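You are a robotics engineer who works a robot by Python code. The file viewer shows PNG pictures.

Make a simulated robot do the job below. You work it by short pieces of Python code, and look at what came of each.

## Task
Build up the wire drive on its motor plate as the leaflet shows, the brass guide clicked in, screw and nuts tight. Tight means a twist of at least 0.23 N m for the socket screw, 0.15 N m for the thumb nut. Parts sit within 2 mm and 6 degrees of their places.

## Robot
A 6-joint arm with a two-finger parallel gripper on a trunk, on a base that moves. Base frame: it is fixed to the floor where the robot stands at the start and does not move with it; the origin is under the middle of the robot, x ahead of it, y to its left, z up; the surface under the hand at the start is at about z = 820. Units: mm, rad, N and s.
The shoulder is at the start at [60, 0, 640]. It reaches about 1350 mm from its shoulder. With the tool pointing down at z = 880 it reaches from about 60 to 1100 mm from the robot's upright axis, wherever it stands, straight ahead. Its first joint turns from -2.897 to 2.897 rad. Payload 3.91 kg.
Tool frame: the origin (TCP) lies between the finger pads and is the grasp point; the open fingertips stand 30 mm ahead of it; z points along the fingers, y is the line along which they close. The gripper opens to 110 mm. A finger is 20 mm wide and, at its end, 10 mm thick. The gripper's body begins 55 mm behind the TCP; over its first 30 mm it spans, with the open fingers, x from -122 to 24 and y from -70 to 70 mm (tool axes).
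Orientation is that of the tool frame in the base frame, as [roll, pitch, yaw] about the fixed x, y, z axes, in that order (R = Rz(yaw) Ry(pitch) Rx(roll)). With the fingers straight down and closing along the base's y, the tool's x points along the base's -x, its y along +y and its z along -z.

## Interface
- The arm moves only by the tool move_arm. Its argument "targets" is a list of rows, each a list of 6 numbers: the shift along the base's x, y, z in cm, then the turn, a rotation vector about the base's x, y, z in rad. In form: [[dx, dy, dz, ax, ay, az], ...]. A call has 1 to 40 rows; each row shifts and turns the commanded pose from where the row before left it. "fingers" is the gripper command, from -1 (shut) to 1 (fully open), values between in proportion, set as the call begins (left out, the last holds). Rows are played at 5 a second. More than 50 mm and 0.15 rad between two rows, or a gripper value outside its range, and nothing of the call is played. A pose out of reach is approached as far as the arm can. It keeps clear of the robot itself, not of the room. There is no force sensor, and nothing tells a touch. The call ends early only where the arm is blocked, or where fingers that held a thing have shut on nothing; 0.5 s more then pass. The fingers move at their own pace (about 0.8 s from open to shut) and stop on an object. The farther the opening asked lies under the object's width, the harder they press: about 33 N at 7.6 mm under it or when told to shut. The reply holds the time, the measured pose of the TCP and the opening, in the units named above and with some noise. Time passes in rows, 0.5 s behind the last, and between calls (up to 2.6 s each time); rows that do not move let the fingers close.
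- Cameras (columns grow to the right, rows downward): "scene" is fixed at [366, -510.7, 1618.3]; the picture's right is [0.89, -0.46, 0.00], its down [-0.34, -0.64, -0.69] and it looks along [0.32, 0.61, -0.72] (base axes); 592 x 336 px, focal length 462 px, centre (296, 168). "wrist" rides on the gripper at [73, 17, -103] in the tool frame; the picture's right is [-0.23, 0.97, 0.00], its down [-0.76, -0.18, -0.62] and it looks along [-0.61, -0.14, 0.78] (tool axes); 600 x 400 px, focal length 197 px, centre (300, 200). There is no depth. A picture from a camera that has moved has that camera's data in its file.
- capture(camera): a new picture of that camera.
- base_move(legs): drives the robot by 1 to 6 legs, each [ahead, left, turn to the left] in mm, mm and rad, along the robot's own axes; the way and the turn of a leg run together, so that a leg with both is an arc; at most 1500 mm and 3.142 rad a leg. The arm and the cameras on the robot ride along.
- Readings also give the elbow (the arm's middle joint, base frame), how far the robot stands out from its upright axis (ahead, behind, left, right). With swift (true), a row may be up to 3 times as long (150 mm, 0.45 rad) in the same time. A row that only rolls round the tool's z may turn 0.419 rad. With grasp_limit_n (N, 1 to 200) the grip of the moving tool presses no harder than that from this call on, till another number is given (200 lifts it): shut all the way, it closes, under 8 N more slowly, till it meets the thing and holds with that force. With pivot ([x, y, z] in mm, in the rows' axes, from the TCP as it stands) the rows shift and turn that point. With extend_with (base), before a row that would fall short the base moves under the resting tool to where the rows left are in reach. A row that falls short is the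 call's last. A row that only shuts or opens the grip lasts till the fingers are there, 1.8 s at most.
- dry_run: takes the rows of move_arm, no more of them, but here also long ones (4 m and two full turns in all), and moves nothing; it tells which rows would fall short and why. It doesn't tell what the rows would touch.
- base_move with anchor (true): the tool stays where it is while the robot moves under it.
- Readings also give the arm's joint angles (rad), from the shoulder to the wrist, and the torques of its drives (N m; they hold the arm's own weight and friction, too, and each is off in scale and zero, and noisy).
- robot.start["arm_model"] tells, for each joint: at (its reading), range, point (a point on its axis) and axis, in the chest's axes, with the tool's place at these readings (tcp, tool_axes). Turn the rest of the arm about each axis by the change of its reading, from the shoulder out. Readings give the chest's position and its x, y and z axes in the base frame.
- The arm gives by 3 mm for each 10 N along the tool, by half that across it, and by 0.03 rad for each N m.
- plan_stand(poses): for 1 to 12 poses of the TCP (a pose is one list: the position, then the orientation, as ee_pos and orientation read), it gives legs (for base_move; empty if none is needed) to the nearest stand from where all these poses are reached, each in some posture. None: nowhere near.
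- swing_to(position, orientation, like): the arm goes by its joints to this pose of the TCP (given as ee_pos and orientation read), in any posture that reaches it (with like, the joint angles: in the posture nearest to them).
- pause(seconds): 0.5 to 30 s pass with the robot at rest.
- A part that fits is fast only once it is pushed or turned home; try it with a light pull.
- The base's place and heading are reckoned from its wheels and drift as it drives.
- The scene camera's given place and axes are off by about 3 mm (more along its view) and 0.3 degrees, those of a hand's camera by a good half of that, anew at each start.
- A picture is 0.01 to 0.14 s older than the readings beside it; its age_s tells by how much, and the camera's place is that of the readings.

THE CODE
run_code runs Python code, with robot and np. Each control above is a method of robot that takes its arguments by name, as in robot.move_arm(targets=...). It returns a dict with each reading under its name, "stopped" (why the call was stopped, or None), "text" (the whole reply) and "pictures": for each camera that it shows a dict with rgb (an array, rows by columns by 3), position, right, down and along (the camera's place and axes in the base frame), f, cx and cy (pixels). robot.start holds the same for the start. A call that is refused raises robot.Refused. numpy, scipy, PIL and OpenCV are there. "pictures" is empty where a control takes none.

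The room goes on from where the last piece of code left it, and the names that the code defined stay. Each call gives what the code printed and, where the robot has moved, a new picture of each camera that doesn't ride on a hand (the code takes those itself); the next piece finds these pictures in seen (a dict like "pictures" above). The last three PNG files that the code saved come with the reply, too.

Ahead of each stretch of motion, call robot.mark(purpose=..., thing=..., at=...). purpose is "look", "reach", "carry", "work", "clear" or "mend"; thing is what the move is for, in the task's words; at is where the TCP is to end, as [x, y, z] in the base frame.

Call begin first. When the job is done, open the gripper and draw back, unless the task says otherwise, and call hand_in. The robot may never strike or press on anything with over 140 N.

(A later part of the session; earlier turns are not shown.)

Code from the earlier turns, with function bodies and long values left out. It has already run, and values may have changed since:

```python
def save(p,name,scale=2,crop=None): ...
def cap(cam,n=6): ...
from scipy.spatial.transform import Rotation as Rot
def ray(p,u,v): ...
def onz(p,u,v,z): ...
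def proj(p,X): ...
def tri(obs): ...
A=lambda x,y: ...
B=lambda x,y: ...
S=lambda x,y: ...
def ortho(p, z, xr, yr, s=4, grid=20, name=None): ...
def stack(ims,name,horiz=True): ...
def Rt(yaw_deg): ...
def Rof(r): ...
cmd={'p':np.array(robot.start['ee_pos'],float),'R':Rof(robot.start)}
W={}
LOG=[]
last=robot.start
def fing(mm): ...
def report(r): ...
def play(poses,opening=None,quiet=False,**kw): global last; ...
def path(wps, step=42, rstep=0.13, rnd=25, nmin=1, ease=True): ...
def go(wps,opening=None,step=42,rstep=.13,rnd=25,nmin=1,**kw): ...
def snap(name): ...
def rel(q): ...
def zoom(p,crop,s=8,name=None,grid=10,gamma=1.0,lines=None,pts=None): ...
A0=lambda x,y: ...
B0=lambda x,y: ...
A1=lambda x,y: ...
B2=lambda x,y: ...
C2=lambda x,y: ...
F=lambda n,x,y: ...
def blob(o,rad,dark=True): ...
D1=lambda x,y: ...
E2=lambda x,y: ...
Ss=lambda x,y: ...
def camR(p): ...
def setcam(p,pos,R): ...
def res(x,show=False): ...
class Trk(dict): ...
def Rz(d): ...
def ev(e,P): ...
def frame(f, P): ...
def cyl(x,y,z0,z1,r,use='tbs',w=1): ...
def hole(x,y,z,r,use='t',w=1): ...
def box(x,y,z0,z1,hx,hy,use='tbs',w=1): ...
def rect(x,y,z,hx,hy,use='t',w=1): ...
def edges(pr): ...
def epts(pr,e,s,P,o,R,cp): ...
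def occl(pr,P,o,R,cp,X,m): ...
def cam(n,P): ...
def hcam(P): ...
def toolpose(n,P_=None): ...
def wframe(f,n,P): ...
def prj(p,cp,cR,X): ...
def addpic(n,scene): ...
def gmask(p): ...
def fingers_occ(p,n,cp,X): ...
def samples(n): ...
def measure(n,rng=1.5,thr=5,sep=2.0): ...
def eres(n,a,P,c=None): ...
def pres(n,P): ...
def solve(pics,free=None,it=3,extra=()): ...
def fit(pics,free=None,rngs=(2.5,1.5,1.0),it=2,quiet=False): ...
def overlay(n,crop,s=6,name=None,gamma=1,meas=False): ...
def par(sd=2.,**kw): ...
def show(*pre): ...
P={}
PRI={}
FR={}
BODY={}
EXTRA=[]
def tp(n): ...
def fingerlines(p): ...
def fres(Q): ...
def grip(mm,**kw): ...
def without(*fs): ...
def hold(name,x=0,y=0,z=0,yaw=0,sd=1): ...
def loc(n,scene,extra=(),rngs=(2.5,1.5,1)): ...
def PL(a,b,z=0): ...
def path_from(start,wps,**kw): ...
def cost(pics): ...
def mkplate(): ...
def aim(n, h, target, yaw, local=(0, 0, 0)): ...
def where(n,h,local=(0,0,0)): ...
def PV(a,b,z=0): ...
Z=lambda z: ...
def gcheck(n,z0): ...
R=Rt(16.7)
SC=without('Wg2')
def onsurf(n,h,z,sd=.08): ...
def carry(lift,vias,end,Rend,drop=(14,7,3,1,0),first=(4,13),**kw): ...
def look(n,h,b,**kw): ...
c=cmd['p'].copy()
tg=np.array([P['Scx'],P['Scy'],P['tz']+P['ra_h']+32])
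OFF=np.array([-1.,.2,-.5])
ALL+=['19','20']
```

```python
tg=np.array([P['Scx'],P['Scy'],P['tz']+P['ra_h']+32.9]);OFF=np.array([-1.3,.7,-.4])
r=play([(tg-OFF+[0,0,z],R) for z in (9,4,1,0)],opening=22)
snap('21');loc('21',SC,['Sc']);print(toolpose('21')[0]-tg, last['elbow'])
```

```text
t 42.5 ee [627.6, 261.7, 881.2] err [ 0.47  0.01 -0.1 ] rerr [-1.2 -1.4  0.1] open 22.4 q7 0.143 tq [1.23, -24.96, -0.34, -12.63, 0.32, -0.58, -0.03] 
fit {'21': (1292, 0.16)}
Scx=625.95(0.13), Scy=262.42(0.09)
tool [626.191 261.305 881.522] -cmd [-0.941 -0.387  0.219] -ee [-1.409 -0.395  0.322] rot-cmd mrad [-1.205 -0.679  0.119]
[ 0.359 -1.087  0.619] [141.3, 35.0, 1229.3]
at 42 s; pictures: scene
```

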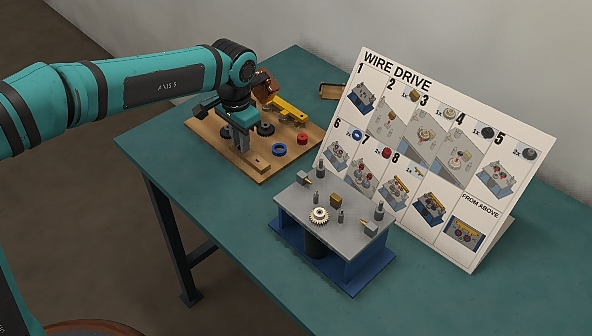

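```python
c=cmd['p']+PV(0,.5,-.4)
r=play([(c,R)]*3,opening=0)
snap('22');SC=without('Sc');hold('h_Sc',0,0,-33)
loc('22',SC+[('h_Sc','screw')],['h_Sc'])
EXTRA.append(onsurf('22','h_Sc','tz+ra_h',.15));loc('22',SC+[('h_Sc','screw')],['h_Sc'],rngs=(1,))
stack([zoom(W['22'],(275,140,325,190),14,gamma=.5),overlay('22',(275,140,325,190),14,gamma=.5)],'a.png')
```

```text
t 43.4 ee [627.4, 262.1, 880.9] err [ 0.41 -0.07 -0.  ] rerr [-1.2 -1.4  0.1] open 8.3 q7 0.143 tq [1.34, -24.29, -0.2, -11.91, 0.39, -0.39, -0.15] 
fit {'22': (1308, 0.15)}
h_Scx=-0.45(0.62), h_Scy=0.05(0.97), h_Scz=-33.25(0.89), h_Scyaw=0.00(0.99), h_Sctx=-0.00(0.50), h_Scty=-0.02(0.50)
tool [626.059 261.712 881.228] -cmd [-0.93  -0.459  0.325] -ee [-1.341 -0.388  0.328] rot-cmd mrad [-2.57  -0.072  0.285]
fit {'22': (1308, 0.15)}
h_Scx=-0.45(0.51), h_Scy=0.06(0.97), h_Scz=-33.23(0.15), h_Scyaw=0.00(0.99), h_Sctx=-0.00(0.50), h_Scty=-0.02(0.50)
tool [626.058 261.712 881.228] -cmd [-0.93  -0.459  0.325] -ee [-1.342 -0.388  0.328] rot-cmd mrad [-2.571 -0.072  0.286]
at 43 s; pictures: scene, a.png
```

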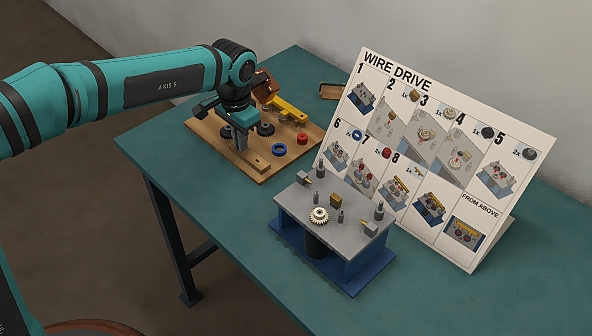

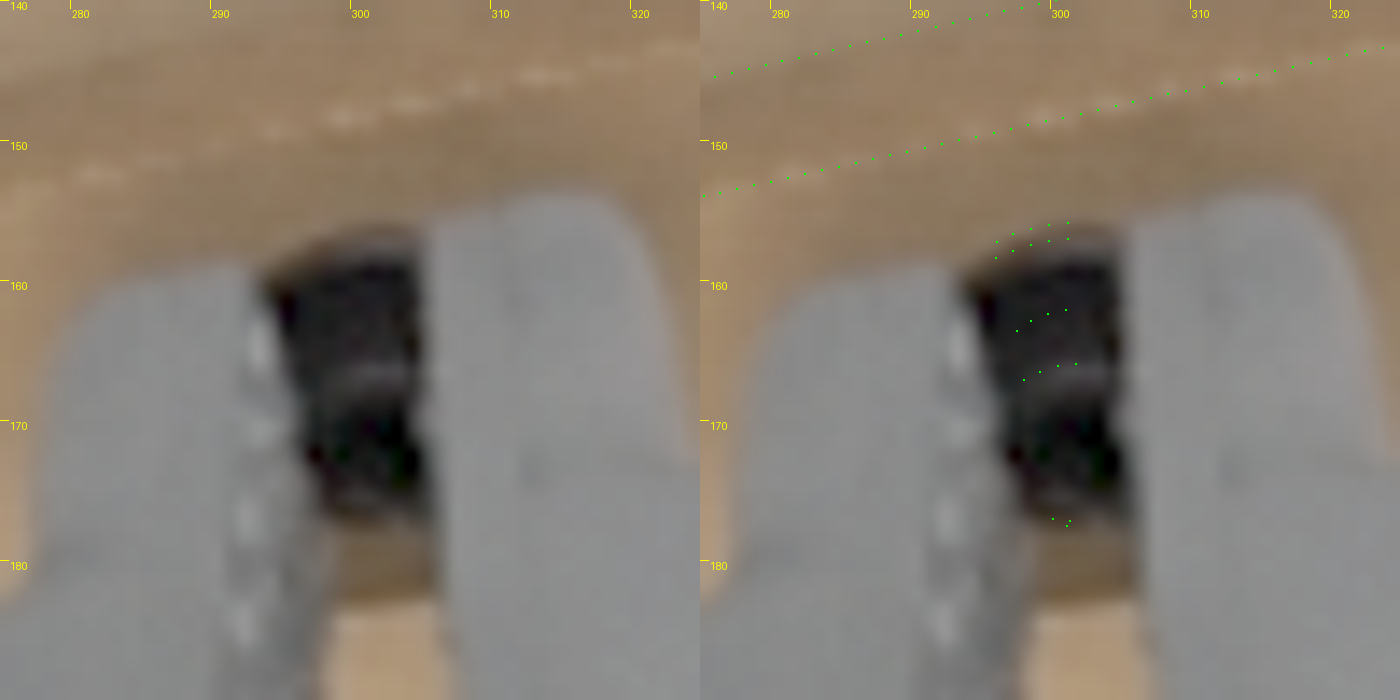

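```python
def dry(poses):
    rows=[];p=cmd['p'].copy();R=cmd['R'].copy()
    for pp,RR in poses:
        rows.append([float(x) for x in np.r_[(np.array(pp)-p)/10,Rot.from_matrix(RR@R.T).as_rotvec()]]);p=np.array(pp,float);R=RR
    r=robot.dry_run(targets=rows);print(r['text']);return r
s=PL(P['sh_a'],0,53)
dry([(s+[0,0,60],Rt(90)),(s+[0,0,20],Rt(158)),(s,Rt(158))]+[(s,Rt(y)) for y in (130,100,50,0,-50,-100,-130,-150,-172)]);
```

```text
every row is in reach
at 43 s; pictures: scene
```

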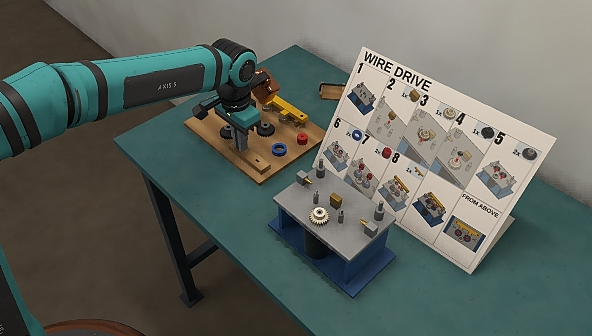

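```python
P['h_Scx']=-.05;PRI['h_Scx']=(-.05,.1);P['h_Scy']=.05;PRI['h_Scy']=(.05,.1)
robot.mark(purpose='carry',thing='socket screw',at=[float(x) for x in PL(P['sh_a'],0,58)])
OFFP=np.array([-.9,0.1,-.4])
end=PL(P['sh_a'],0,P['sh_h']+17+33.2)-OFFP
r=carry(55,[(PL(-55,150,100),Rt(95)),(PL(P['sh_a'],5,100),Rt(155))],end,Rt(158),first=(3,10,20))
snap('23');loc('23',SC+[('h_Sc','screw')],rngs=(3,2,1.5,1));where('23','h_Sc')
ALL+=['22','23'];fit(ALL,rngs=(1.2,1));where('23','h_Sc');tp('23');show('X','sh','h_Sc')
overlay('23',(0,0,600,260),2.5,'b.png');stack([zoom(W['23'],(270,125,330,190),12,gamma=.6),overlay('23',(270,125,330,190),12,gamma=.6)],'a.png')
zoom(robot.capture(camera='scene')['pictures']['scene'],(280,150,380,240),10,'c.png')
```

```text
t 50.3 ee [652.1, -63.8, 1000.7] err [-2.18  0.06  0.14] rerr [-3.2 -0.9 -1. ] open 8.3 q7 -2.862 tq [1.62, -20.71, -1.22, -13.21, 0.33, -0.08, -0.18] 
fit {'23': (1265, 0.15)}
tool [ 652.583  -63.398 1000.975] -cmd [-1.695  0.46   0.411] -ee [0.483 0.402 0.275] rot-cmd mrad [-0.302  1.559 -0.618]
h_Sc in plate frame [-45.198   0.508  37.516] rot deg [  0.047  -0.097 141.243]
fit {'0': (1294, 0.08), '1': (1531, 0.08), '2': (2200, 0.11), '3': (2261, 0.11), '4': (1794, 0.14), '5': (1743, 0.09), '6': (1751, 0.11), '7': (1744, 0.11), '14': (1215, 0.09), '15': (1357, 0.11), '16': (1264, 0.09), '17': (1622, 0.12), '19': (1587, 0.14), '20': (1398, 0.12), '22': (1308, 0.14), '23': (1372, 0.12)}
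h_Sc in plate frame [-45.458   0.391  37.656] rot deg [  0.047   0.014 141.167]
tool [ 652.875  -63.343 1001.034] -cmd [-1.403  0.514  0.469] -ee [0.775 0.457 0.334] rot-cmd mrad [-0.784  0.525 -1.776]
X0=-0.27(0.16), X1=-2.25(0.09), X2=-2.44(0.41), X3=-0.88(0.42), X4=2.04(0.47), X5=-1.20(0.50), sh_a=-44.47(0.07), sh_h=19.68(0.13), sh_r=6.03(0.02), sh_ri=2.97(0.02), h_Scx=-0.04(0.10), h_Scy=0.05(0.10), h_Scz=-33.47(0.43), h_Scyaw=-0.00(0.99), h_Sctx=-0.01(0.50), h_Scty=0.02(0.49)
at 50 s; pictures: scene, b.png, a.png, c.png
```

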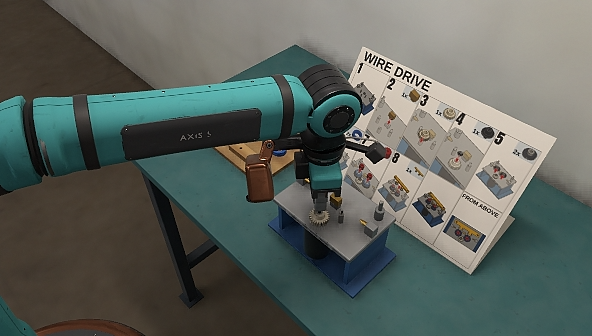

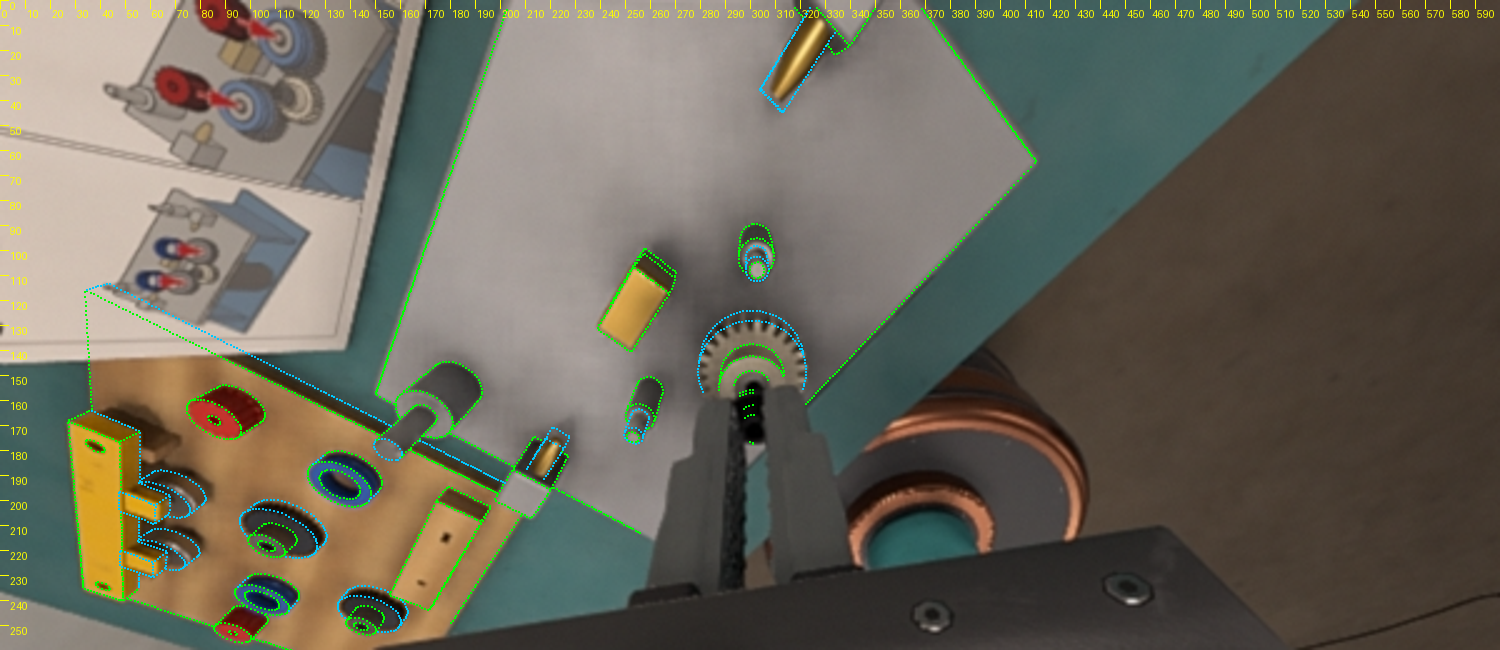

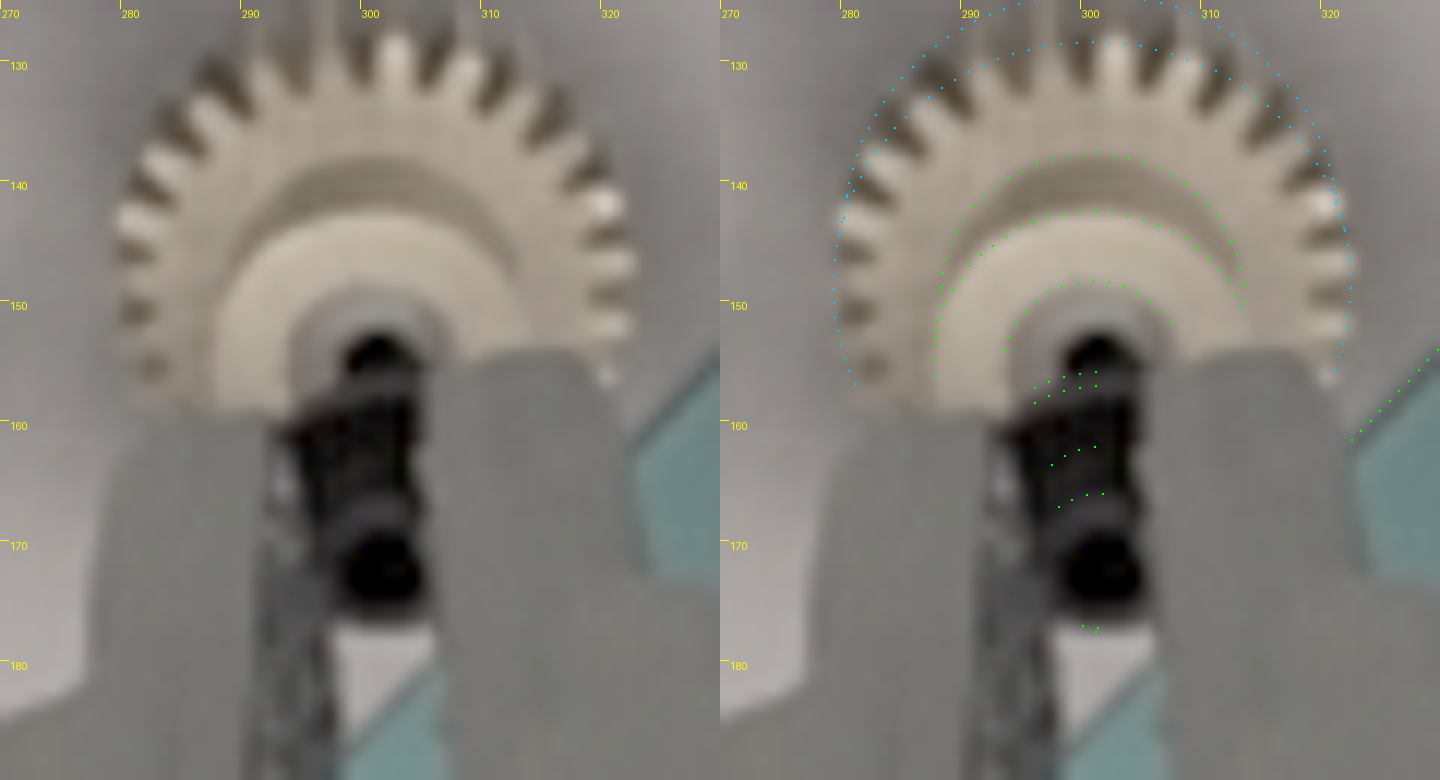

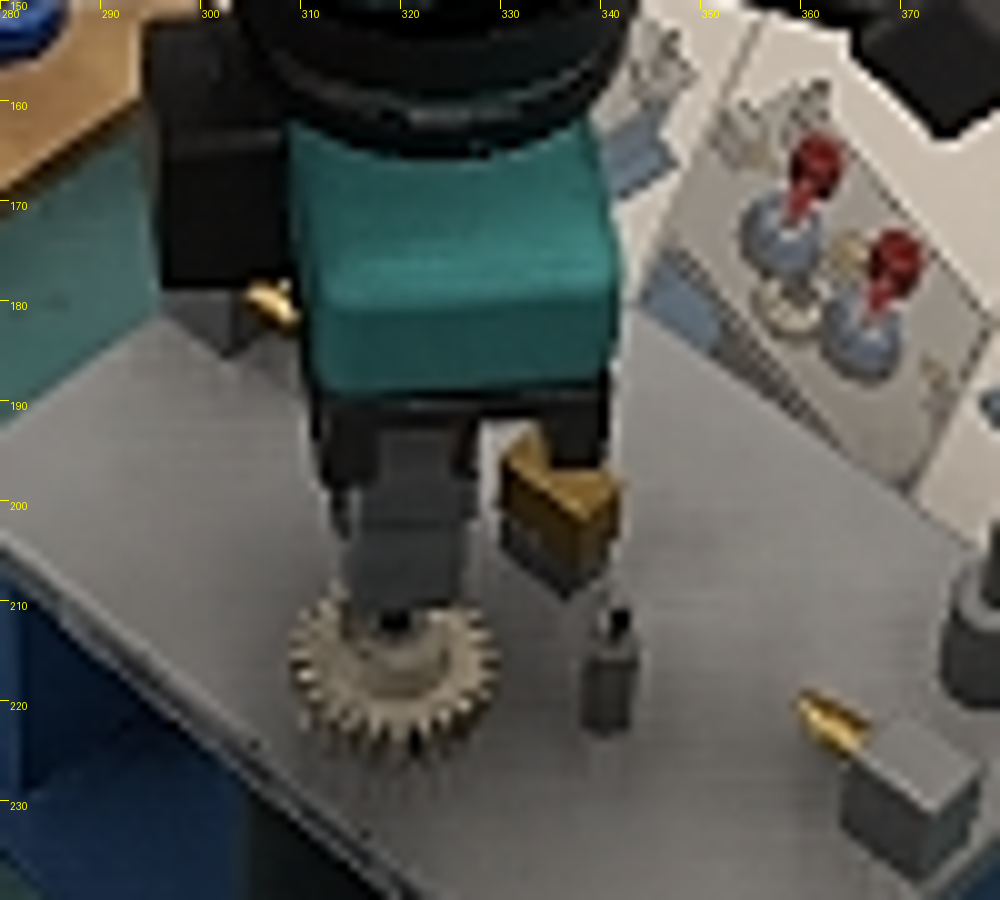

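```python
c=cmd['p'].copy();R=cmd['R']
r=play([(c+PV(.9,-.3,-z),R) for z in (2,4.5,6,6.5)])
x=look('24','h_Sc','screw')
```

```text
t 51.4 ee [653.4, -63.1, 994.1] err [-1.83  0.79  0.04] rerr [-3.2 -0.9 -1. ] open 8.3 q7 -2.864 tq [1.81, -21.39, -0.56, -12.74, 0.31, -0.39, -0.27] 
fit {'24': (1311, 0.11)}
tool [653.526 -63.613 994.024] -cmd [-1.7    0.273 -0.04 ] -ee [ 0.126 -0.513 -0.076] rot-cmd mrad [ 0.15   1.213 -1.638]
h_Sc in plate frame [-44.925  -0.018  30.646] rot deg [  0.012  -0.043 141.175]
at 51 s; pictures: scene
```

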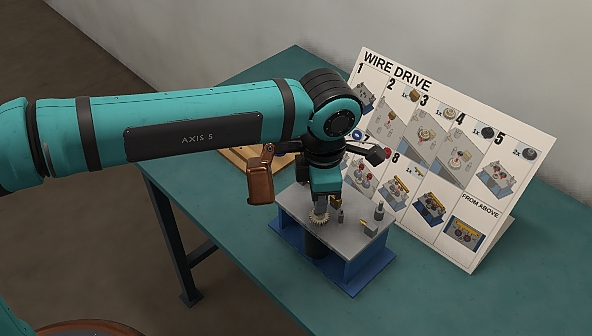

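```python
c=cmd['p'].copy()
r=play([(c+PV(.42,0,-z),R) for z in (1,2.5,4,5)])
x=look('25','h_Sc','screw')
stack([zoom(W[n],(280,140,320,185),12,gamma=.6) for n in('23','24','25')],'a.png')
```

```text
t 52.4 ee [654.8, -63.3, 989.3] err [-0.83  0.46  0.24] rerr [-3.2 -0.9 -1. ] open 8.4 q7 -2.862 tq [1.41, -20.96, -1.17, -12.44, 0.15, -0.25, -0.17] 
fit {'25': (1264, 0.11)}
tool [653.802 -63.231 989.436] -cmd [-1.827  0.534  0.372] -ee [-0.998  0.069  0.136] rot-cmd mrad [ 0.266  0.689 -1.694]
h_Sc in plate frame [-44.534   0.268  26.058] rot deg [ -0.005  -0.017 141.172]
at 52 s; pictures: scene, a.png
```

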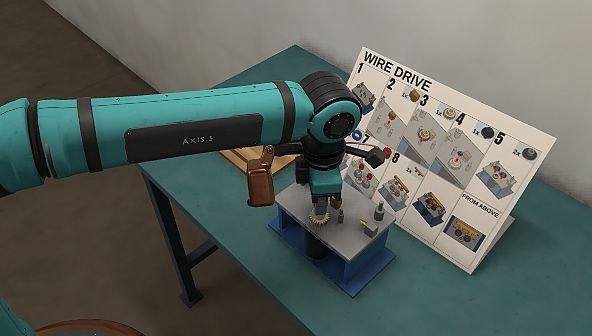

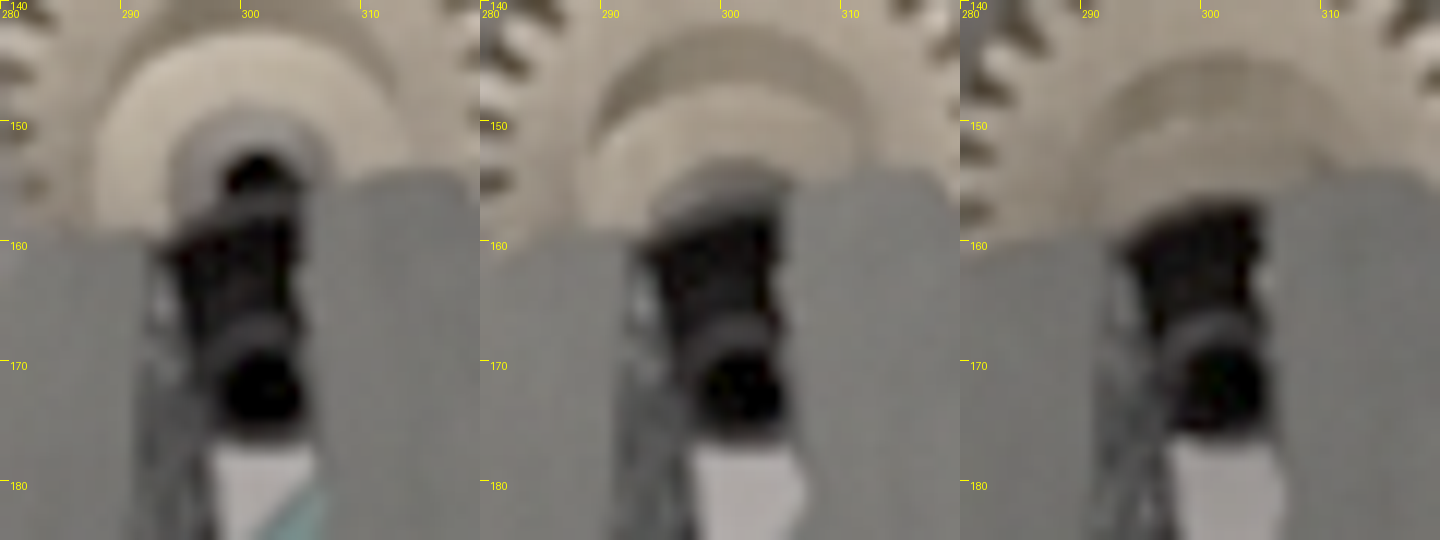

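```python
c=cmd['p'].copy()
r=play([(c+PV(.05,-.15,-z),R) for z in (1.2,2.5,3.5)])
x=look('26','h_Sc','screw')
stack([zoom(W[n],(280,140,320,185),12,gamma=.6) for n in('24','25','26')],'a.png')
```

```text
t 53.1 ee [652.7, -62.2, 987.9] err [-3.02  1.69  2.34] rerr [-3.2 -0.9 -1. ] open 8.3 q7 -2.862 tq [1.36, -18.75, -1.13, -10.96, 0.41, -0.42, -0.21] 
fit {'26': (1253, 0.14)}
tool [654.457 -63.667 987.988] -cmd [-1.263  0.227  2.423] -ee [ 1.757 -1.467  0.088] rot-cmd mrad [-0.517  2.283 -0.805]
h_Sc in plate frame [-44.09   -0.348  24.61 ] rot deg [  0.071  -0.085 141.223]
at 53 s; pictures: scene, a.png
```

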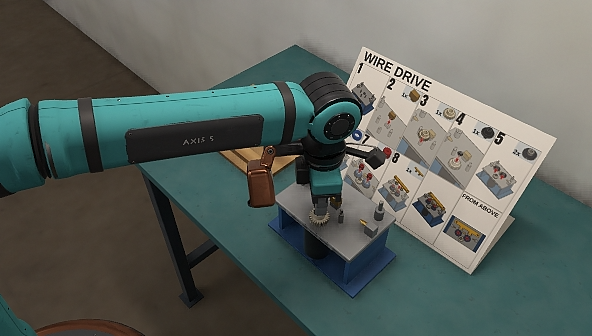

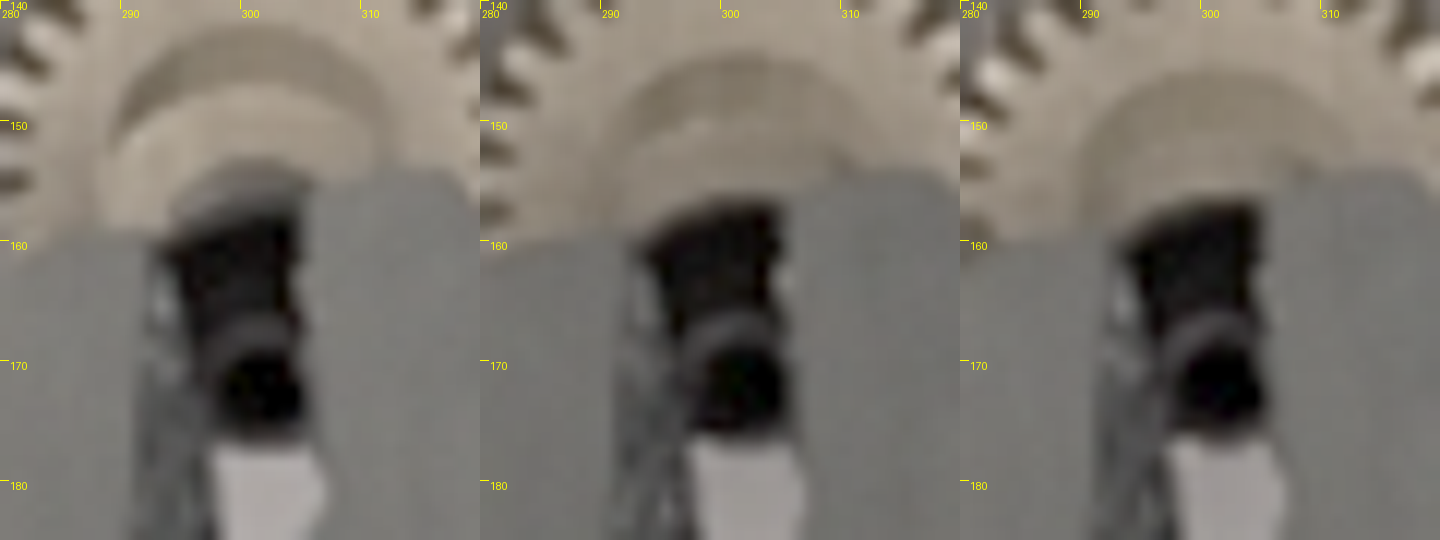

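```python
for n in('17','19'):tp(n)
print(PL(P['sh_a'],0))
robot.mark(purpose='work',thing='socket screw',at=[float(x) for x in PL(P['sh_a'],0,53.5)])
yaw=158.
def rollposes(y0,y1,p,mx=23.5):
    n=int(np.ceil(abs(y1-y0)/mx));return [(p.copy(),Rt(y0+(y1-y0)*(i+1)/n)) for i in range(n)]
def roll(y1,pre=(),post=(),mx=23.5,**kw):
    global yaw
    p=pre[-1][0] if len(pre) else cmd['p']
    r=play(list(pre)+rollposes(yaw,y1,np.array(p),mx)+list(post),**kw);yaw=y1;return r
r=roll(17,pre=[(cmd['p']+PV(-.4,.1,-.3),Rt(158))])
x=look('27','h_Sc','screw')
stack([zoom(W[n],(280,140,320,185),12,gamma=.6) for n in('25','26','27')],'a.png')
```

```text
tool [653.078 -63.73  992.999] -cmd [-0.614  0.615 -0.853] -ee [-0.122 -1.13  -0.201] rot-cmd mrad [-0.394 -0.122 -0.858]
tool [652.92  -63.754 971.303] -cmd [-0.613  0.587  2.951] -ee [0.02  0.246 0.503] rot-cmd mrad [-0.29  -1.022 -0.413]
[653.938 -63.524 929.905]
t 55.1 ee [653.1, -64.0, 986.9] err [-2.21 -0.09  1.64] rerr [-2.2 -1.7  3.9] open 8.3 q7 -0.408 tq [1.66, -17.55, -1.05, -11.17, 0.69, -1.13, -0.14] 
fit {'27': (1561, 0.13)}
tool [653.736 -63.579 987.125] -cmd [-1.572  0.334  1.86 ] -ee [0.636 0.421 0.225] rot-cmd mrad [-1.931 -2.435  4.769]
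h_Sc in plate frame [-44.665  -0.029  23.747] rot deg [-0.153 -0.076  0.542]
at 55 s; pictures: scene, a.png
```

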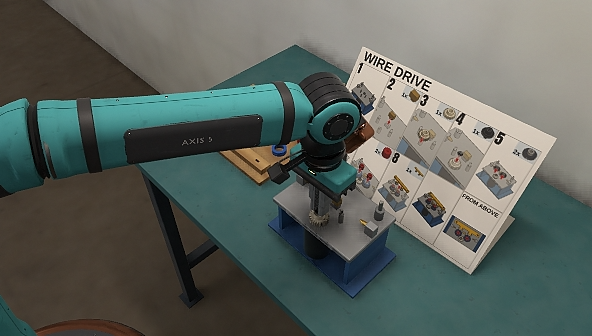

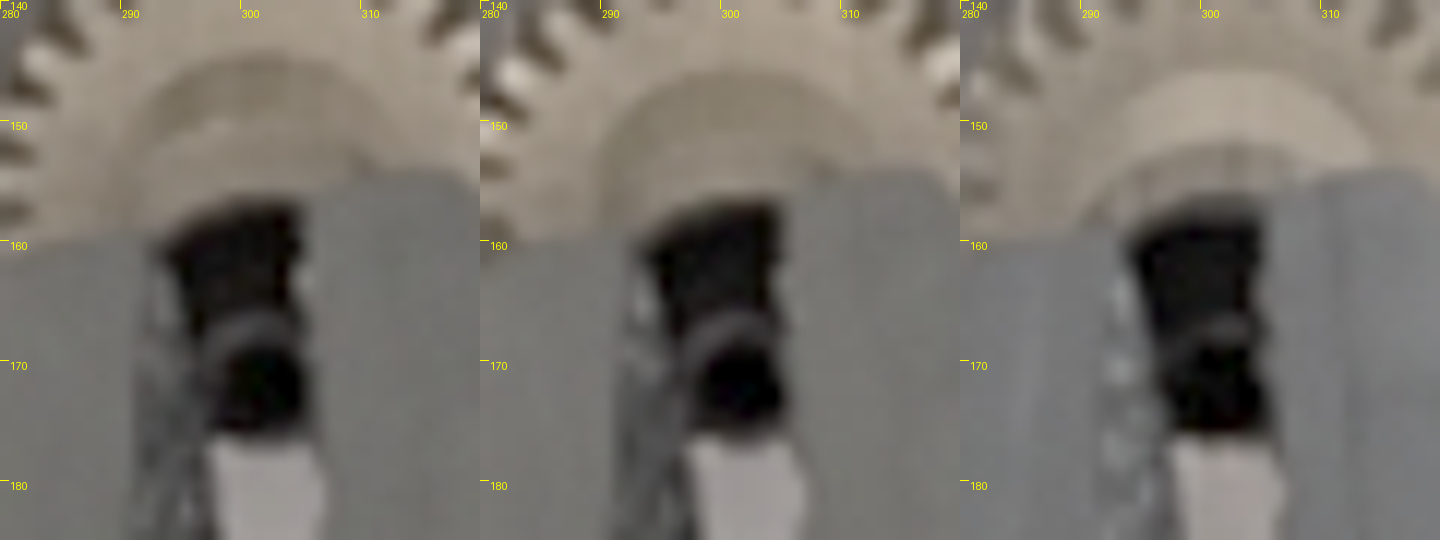

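```python
r=roll(-172,pre=[(cmd['p']+PV(-.2,0,-.5),Rt(17))])
x=look('28','h_Sc','screw',rngs=(3,2,1.5,1))
overlay('28',(0,0,600,260),2.5,'b.png')
```

```text
t 57.7 ee [653.2, -63.7, 986.2] err [-1.92  0.27  1.44] rerr [-2.   2.7 -0.6] open 8.3 q7 2.897 tq [0.43, -19.17, -1.08, -11.33, 0.39, -0.23, -0.31] 
fit {'28': (1498, 0.15)}
tool [654.061 -63.556 986.778] -cmd [-1.055  0.416  2.013] -ee [0.861 0.144 0.578] rot-cmd mrad [-3.699  5.188 -0.534]
h_Sc in plate frame [-44.527  -0.191  23.4  ] rot deg [  0.163  -0.299 171.238]
at 58 s; pictures: scene, b.png
```

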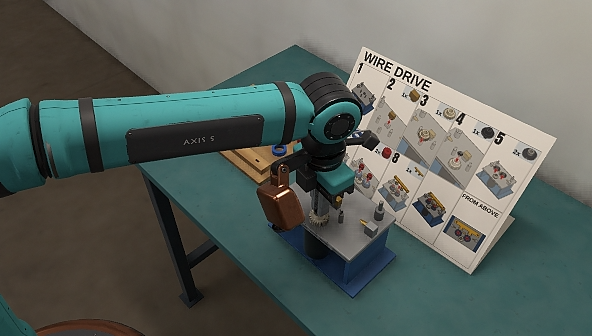

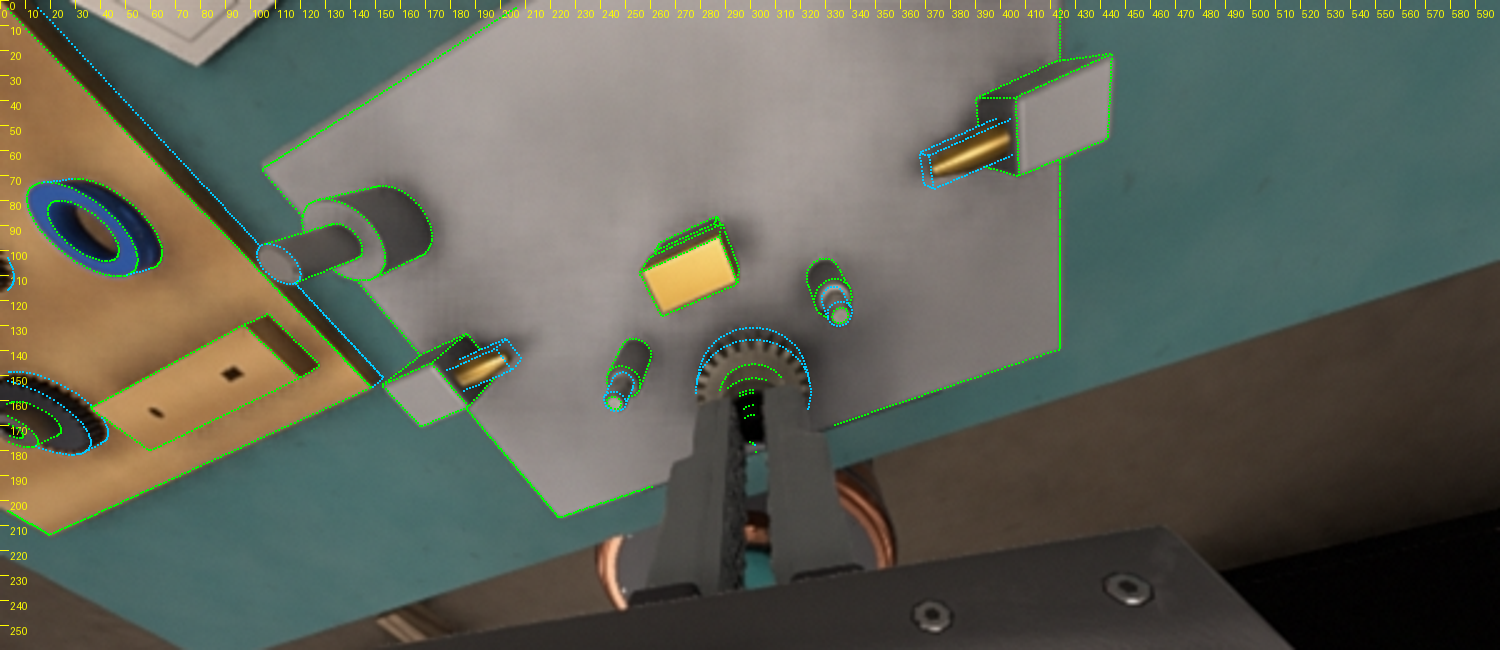

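```python
AX=PL(P['sh_a'],0)[:2]+[1.25,-.45]
def unwind(z,op,y1=158):
    p=np.r_[AX,z];return roll(y1,pre=[(p,Rt(yaw)),(p,Rt(yaw))],opening=op)
r=unwind(986.9,21)
par(2,ScPz=23.4);FR['ScP']=('px+sh_a*0.9579','py+sh_a*0.2871','pz+ScPz',0);SC.append(('ScP','screw'))
snap('29');loc('29',SC,['ScP'],rngs=(3,2,1.5,1));print(toolpose('29')[0]-PL(P['sh_a'],0))
stack([zoom(W['29'],(275,140,325,190),14,gamma=.5),overlay('29',(275,140,325,190),14,gamma=.5)],'a.png')
```

```text
t 61.7 ee [652.9, -64.0, 985.7] err [-2.29 -0.03 -1.2 ] rerr [4.1 5.9 5. ] open 21.2 q7 -2.873 tq [2.23, -21.01, -1.36, -13.1, 0.26, -0.26, -0.11] 
fit {'29': (1279, 0.11)}
ScPz=23.09(0.39)
tool [653.757 -63.713 986.211] -cmd [-1.431  0.261 -0.689] -ee [0.857 0.287 0.511] rot-cmd mrad [4.303 6.663 4.408]
[-0.181 -0.189 56.306]
at 62 s; pictures: scene, a.png
```

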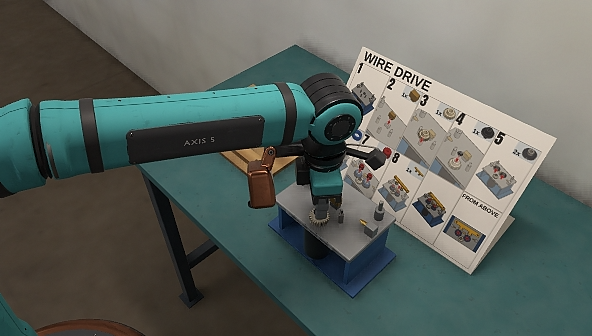

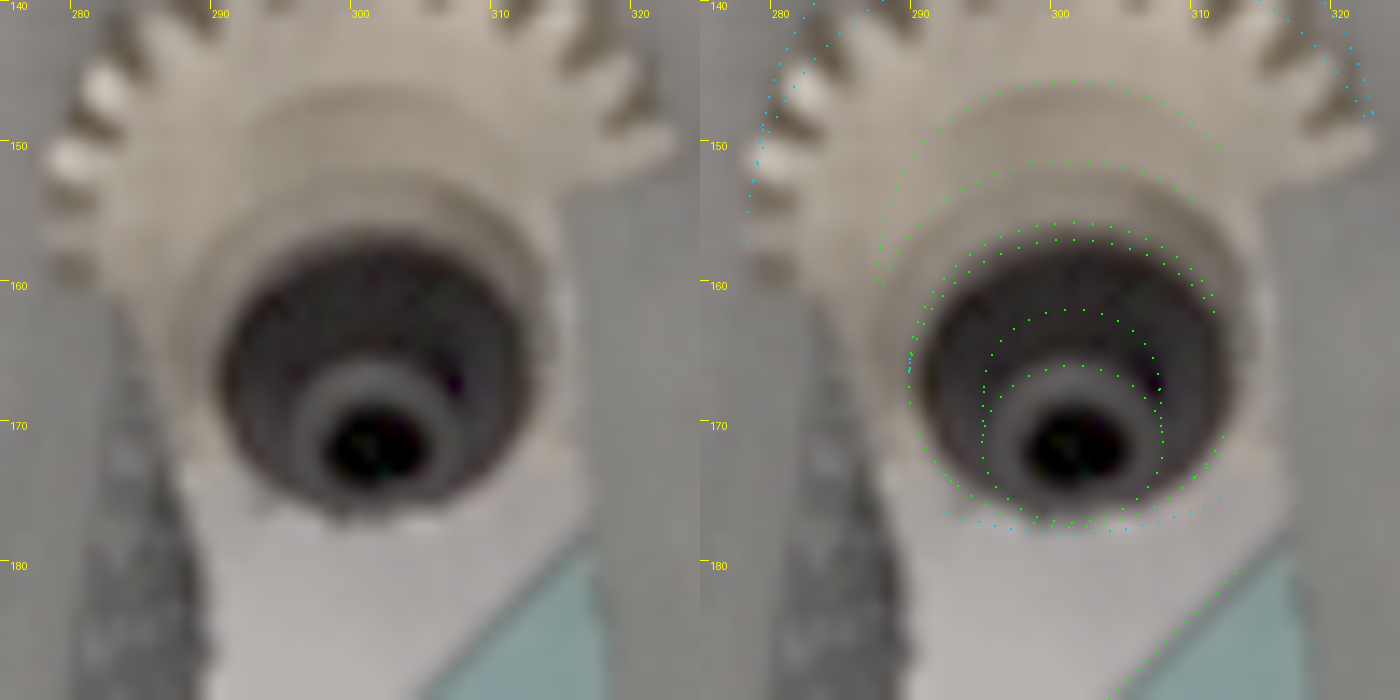

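```python
def stroke(dz,y1=-172,**kw):
    p=cmd['p'].copy();return roll(y1,pre=[(p,Rt(yaw)),(p+[0,0,-dz],Rt(yaw))],opening=0,**kw)
def toolz(n):
    snap(n);addpic(n,[s for s in SC if s[0]!='ScP']);fit([n],lambda k:k.startswith('c%s_'%n),rngs=(3,2,1.5,1),quiet=True);tp(n);x=toolpose(n)[0]-PL(P['sh_a'],0);print('tool over shaft',x);return x
stroke(1.2);x=toolz('30')
```

```text
t 65.9 ee [654.5, -62.5, 984.3] err [-0.69  1.47 -1.4 ] rerr [-6.8  1.1  0.4] open 9.1 q7 2.899 tq [1.08, -22.21, -0.75, -13.8, 0.68, -0.17, -0.23] 
tool [653.773 -63.431 985.21 ] -cmd [-1.415  0.543 -0.49 ] -ee [-0.727 -0.931  0.91 ] rot-cmd mrad [-7.985  2.843  0.217]
tool over shaft [-0.165  0.093 55.305]
at 66 s; pictures: scene
```

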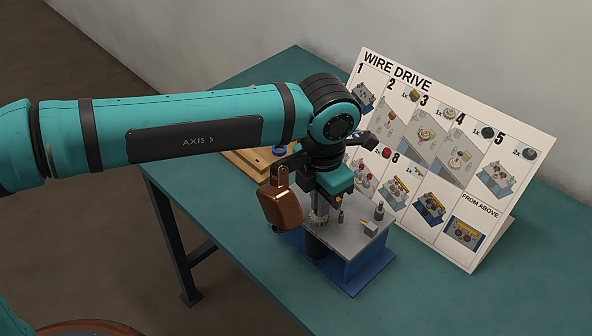

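```python
r=unwind(985.9,21)
P['ScPz']=22.2;PRI['ScPz']=(22.2,2);snap('31');loc('31',SC,['ScP'],rngs=(3,2,1.5,1));print(toolpose('31')[0]-PL(P['sh_a'],0))
stroke(1.2);x=toolz('32')
stack([zoom(W[n],(270,130,335,190),10,gamma=.6) for n in('29','31')],'a.png')
```

```text
t 70.1 ee [653.2, -63.2, 984.8] err [-1.99  0.77 -1.1 ] rerr [-2.2 -1.3  4. ] open 20.5 q7 -2.868 tq [1.23, -20.76, -0.82, -11.89, 0.22, -0.13, -0.22] 
fit {'31': (1283, 0.11)}
ScPz=22.40(0.42)
tool [653.335 -63.33  985.705] -cmd [-1.854  0.644 -0.195] -ee [ 0.135 -0.13   0.905] rot-cmd mrad [-2.624  1.988  3.986]
[-0.604  0.194 55.8  ]
t 74.3 ee [652.3, -64.6, 984.5] err [-2.89 -0.63 -0.2 ] rerr [-2.3  4.7 -1.6] open 8.3 q7 2.897 tq [0.86, -19.98, -0.36, -12.28, 0.22, -0.48, -0.19] 
tool [653.649 -63.569 985.135] -cmd [-1.539  0.405  0.435] -ee [1.349 1.031 0.635] rot-cmd mrad [-5.224  5.141  0.308]
tool over shaft [-0.289 -0.045 55.23 ]
at 74 s; pictures: scene, a.png
```

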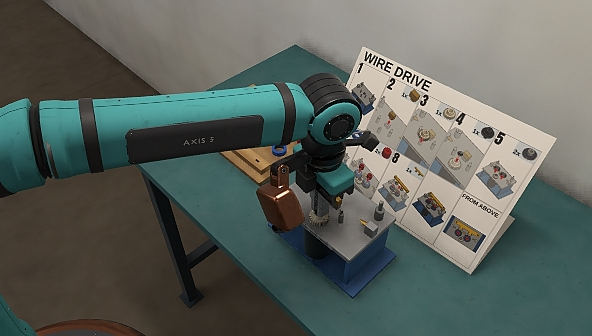

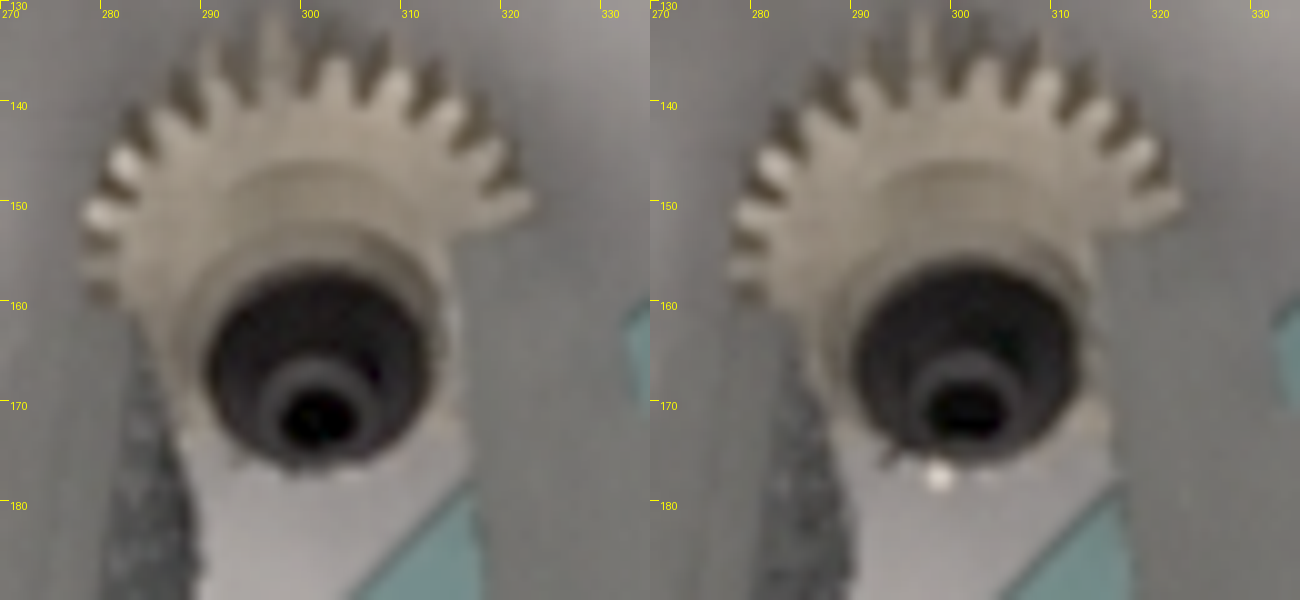

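```python
r=unwind(985.0,21)
P['ScPz']=21.6;PRI['ScPz']=(21.6,2);snap('33');loc('33',SC,['ScP'],rngs=(3,2,1.5,1));print(toolpose('33')[0]-PL(P['sh_a'],0))
stroke(.8);x=toolz('34')
stack([zoom(W[n],(270,130,335,190),10,gamma=.6) for n in('31','33')],'a.png')
```

```text
t 78.5 ee [652.8, -64.3, 984.2] err [-2.39 -0.33 -0.8 ] rerr [4.1 0.5 5. ] open 21.3 q7 -2.873 tq [1.41, -20.68, -0.59, -13.01, 0.31, -0.1, -0.02] 
fit {'33': (1266, 0.11)}
ScPz=21.29(0.37)
tool [654.15  -63.123 984.759] -cmd [-1.038  0.851 -0.241] -ee [1.35  1.177 0.559] rot-cmd mrad [4.534 3.042 5.482]
[ 0.212  0.401 54.854]
t 83.1 ee [653.9, -63.1, 984.2] err [-1.29  0.87  0.  ] rerr [-2.8  1.6  1.4] open 9.0 q7 2.896 tq [0.94, -22.66, -0.77, -13.87, 0.44, -0.19, -0.24] 
tool [653.876 -63.505 983.821] -cmd [-1.313  0.469 -0.379] -ee [-0.024 -0.405 -0.379] rot-cmd mrad [-5.072  3.237  1.701]
tool over shaft [-0.063  0.019 53.916]
at 83 s; pictures: scene, a.png
```

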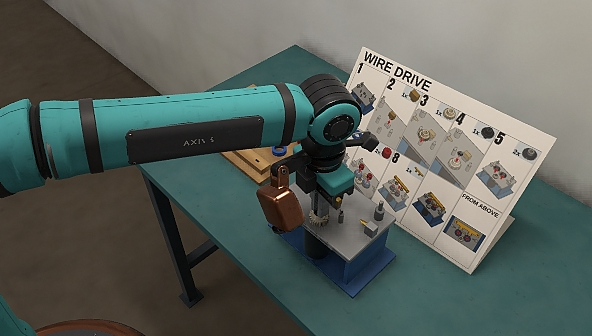

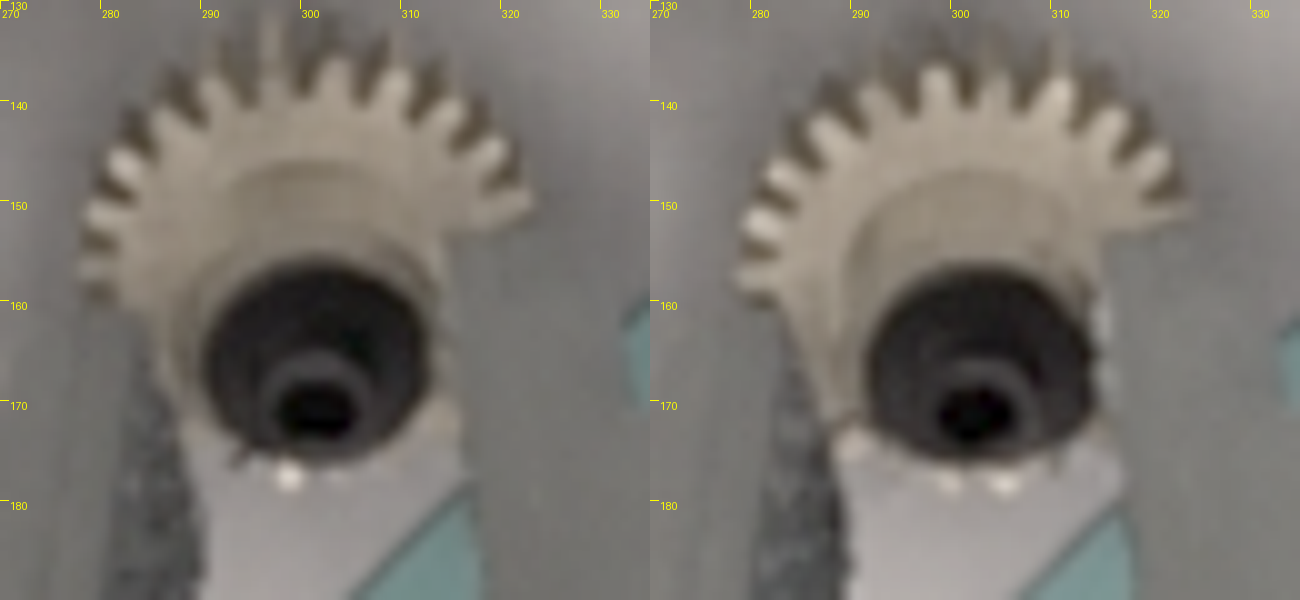

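```python
r=unwind(984.1,21)
P['ScPz']=20.5;PRI['ScPz']=(20.5,2);snap('35');loc('35',SC,['ScP'],rngs=(3,2,1.5,1));print(toolpose('35')[0]-PL(P['sh_a'],0))
base=np.array([l[2]['joint torques'][6] for l in LOG]);print('baseline',base.mean(),base.std(),len(base))
stroke(.4,y1=17);x=toolz('36')
stack([zoom(W[n],(270,130,335,190),10,gamma=.6) for n in('35','36')],'a.png')
```

```text
t 87.3 ee [654.8, -63.7, 984.4] err [-0.39  0.27  0.3 ] rerr [5.9 5.2 6. ] open 20.9 q7 -2.873 tq [1.42, -21.44, -0.33, -13.06, 0.26, -0.08, -0.15] 
fit {'35': (1322, 0.12)}
ScPz=23.37(0.49)
tool [654.422 -63.471 985.275] -cmd [-0.766  0.503  1.175] -ee [-0.378  0.229  0.875] rot-cmd mrad [5.708 5.289 5.82 ]
[ 0.484  0.053 55.37 ]
baseline -0.1605263157894737 0.06232121242406585 38
t 89.8 ee [654.5, -63.6, 984.1] err [-0.69  0.37  0.4 ] rerr [-1.2 -1.4  1.9] open 8.4 q7 -0.407 tq [0.57, -19.06, -0.64, -12.18, 0.59, -1.21, -0.07] 
tool [654.495 -63.362 984.686] -cmd [-0.694  0.612  0.986] -ee [-0.005  0.238  0.586] rot-cmd mrad [ 0.61  -2.003  2.603]
tool over shaft [ 0.556  0.162 54.78 ]
at 90 s; pictures: scene, a.png
```

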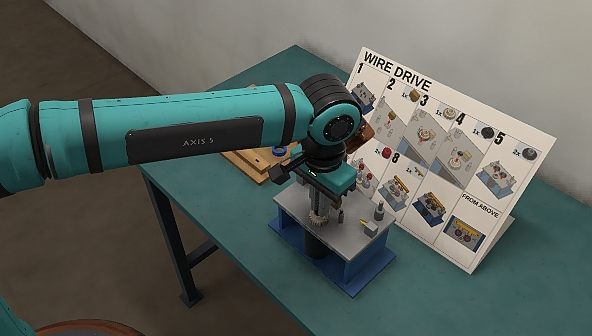

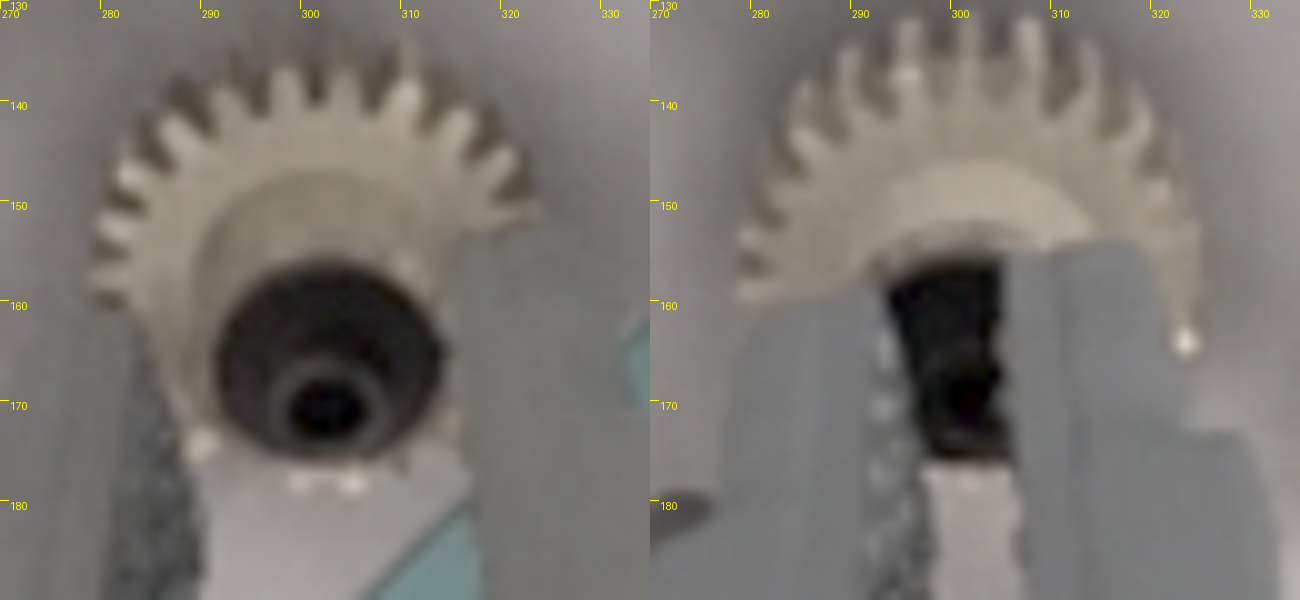

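```python
for n,z0 in (('29',23.2),('31',22.3),('33',21.4),('35',20.5)):
    P['ScPz']=z0;PRI['ScPz']=(z0,2)
    fit([n],lambda k:k.startswith(('c%s_'%n)),rngs=(2,1.5,1),quiet=True)
    fit([n],lambda k:k.startswith(('c%s_'%n,'ScP')),rngs=(1.5,1,1));show('ScP');tp(n)
overlay('35',(0,0,600,260),2.5,'b.png');overlay('35',(275,140,325,190),14,'a.png',gamma=.5);overlay('36',(0,0,600,260),2.5,'c.png')
for l in LOG[-8:]: print(l[2]['chest position'],l[2]['robot x, y, heading'],l[2]['joint angles'])
```

```text
fit {'29': (1277, 0.11)}
ScPz=22.98(0.35)
tool [653.755 -63.696 986.185] -cmd [-1.433  0.278 -0.715] -ee [0.855 0.304 0.485] rot-cmd mrad [4.341 6.661 4.402]
fit {'31': (1280, 0.11)}
ScPz=22.40(0.42)
tool [653.333 -63.324 985.693] -cmd [-1.855  0.65  -0.207] -ee [ 0.133 -0.124  0.893] rot-cmd mrad [-2.606  1.988  3.981]
fit {'33': (1270, 0.11)}
ScPz=21.29(0.37)
tool [654.15  -63.118 984.75 ] -cmd [-1.038  0.856 -0.25 ] -ee [1.35  1.182 0.55 ] rot-cmd mrad [4.547 3.04  5.482]
fit {'35': (1281, 0.12)}
ScPz=20.58(0.43)
tool [654.411 -63.42  985.194] -cmd [-0.777  0.554  1.094] -ee [-0.389  0.28   0.794] rot-cmd mrad [5.82  5.285 5.773]
[61.2, -0.5, 638.3] [0.8, 0.8, -0.001] [0.108, 0.002, 0.0, 1.724, 0.003, 1.419, -2.873]
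[61.3, -0.6, 638.3] [0.8, 0.8, -0.001] [0.105, 0.0, 0.0, 1.728, -0.007, 1.41, 2.899]
[61.2, -0.5, 638.3] [0.8, 0.8, -0.001] [0.106, 0.0, 0.0, 1.728, -0.002, 1.412, -2.868]
[61.1, -0.6, 638.3] [0.8, 0.8, -0.001] [0.105, 0.002, 0.0, 1.728, -0.005, 1.414, 2.897]
[61.2, -0.5, 638.3] [0.8, 0.8, -0.001] [0.108, 0.002, 0.0, 1.728, 0.005, 1.412, -2.873]
[61.3, -0.6, 638.3] [0.8, 0.8, -0.001] [0.105, 0.0, 0.0, 1.731, -0.003, 1.408, 2.896]
[61.2, -0.5, 638.3] [0.8, 0.8, -0.001] [0.108, 0.002, 0.0, 1.726, 0.005, 1.415, -2.873]
[60.9, -0.6, 638.3] [0.8, 0.8, -0.001] [0.106, 0.0, 0.0, 1.73, 0.0, 1.408, -0.407]
at 90 s; pictures: b.png, a.png, c.png
```

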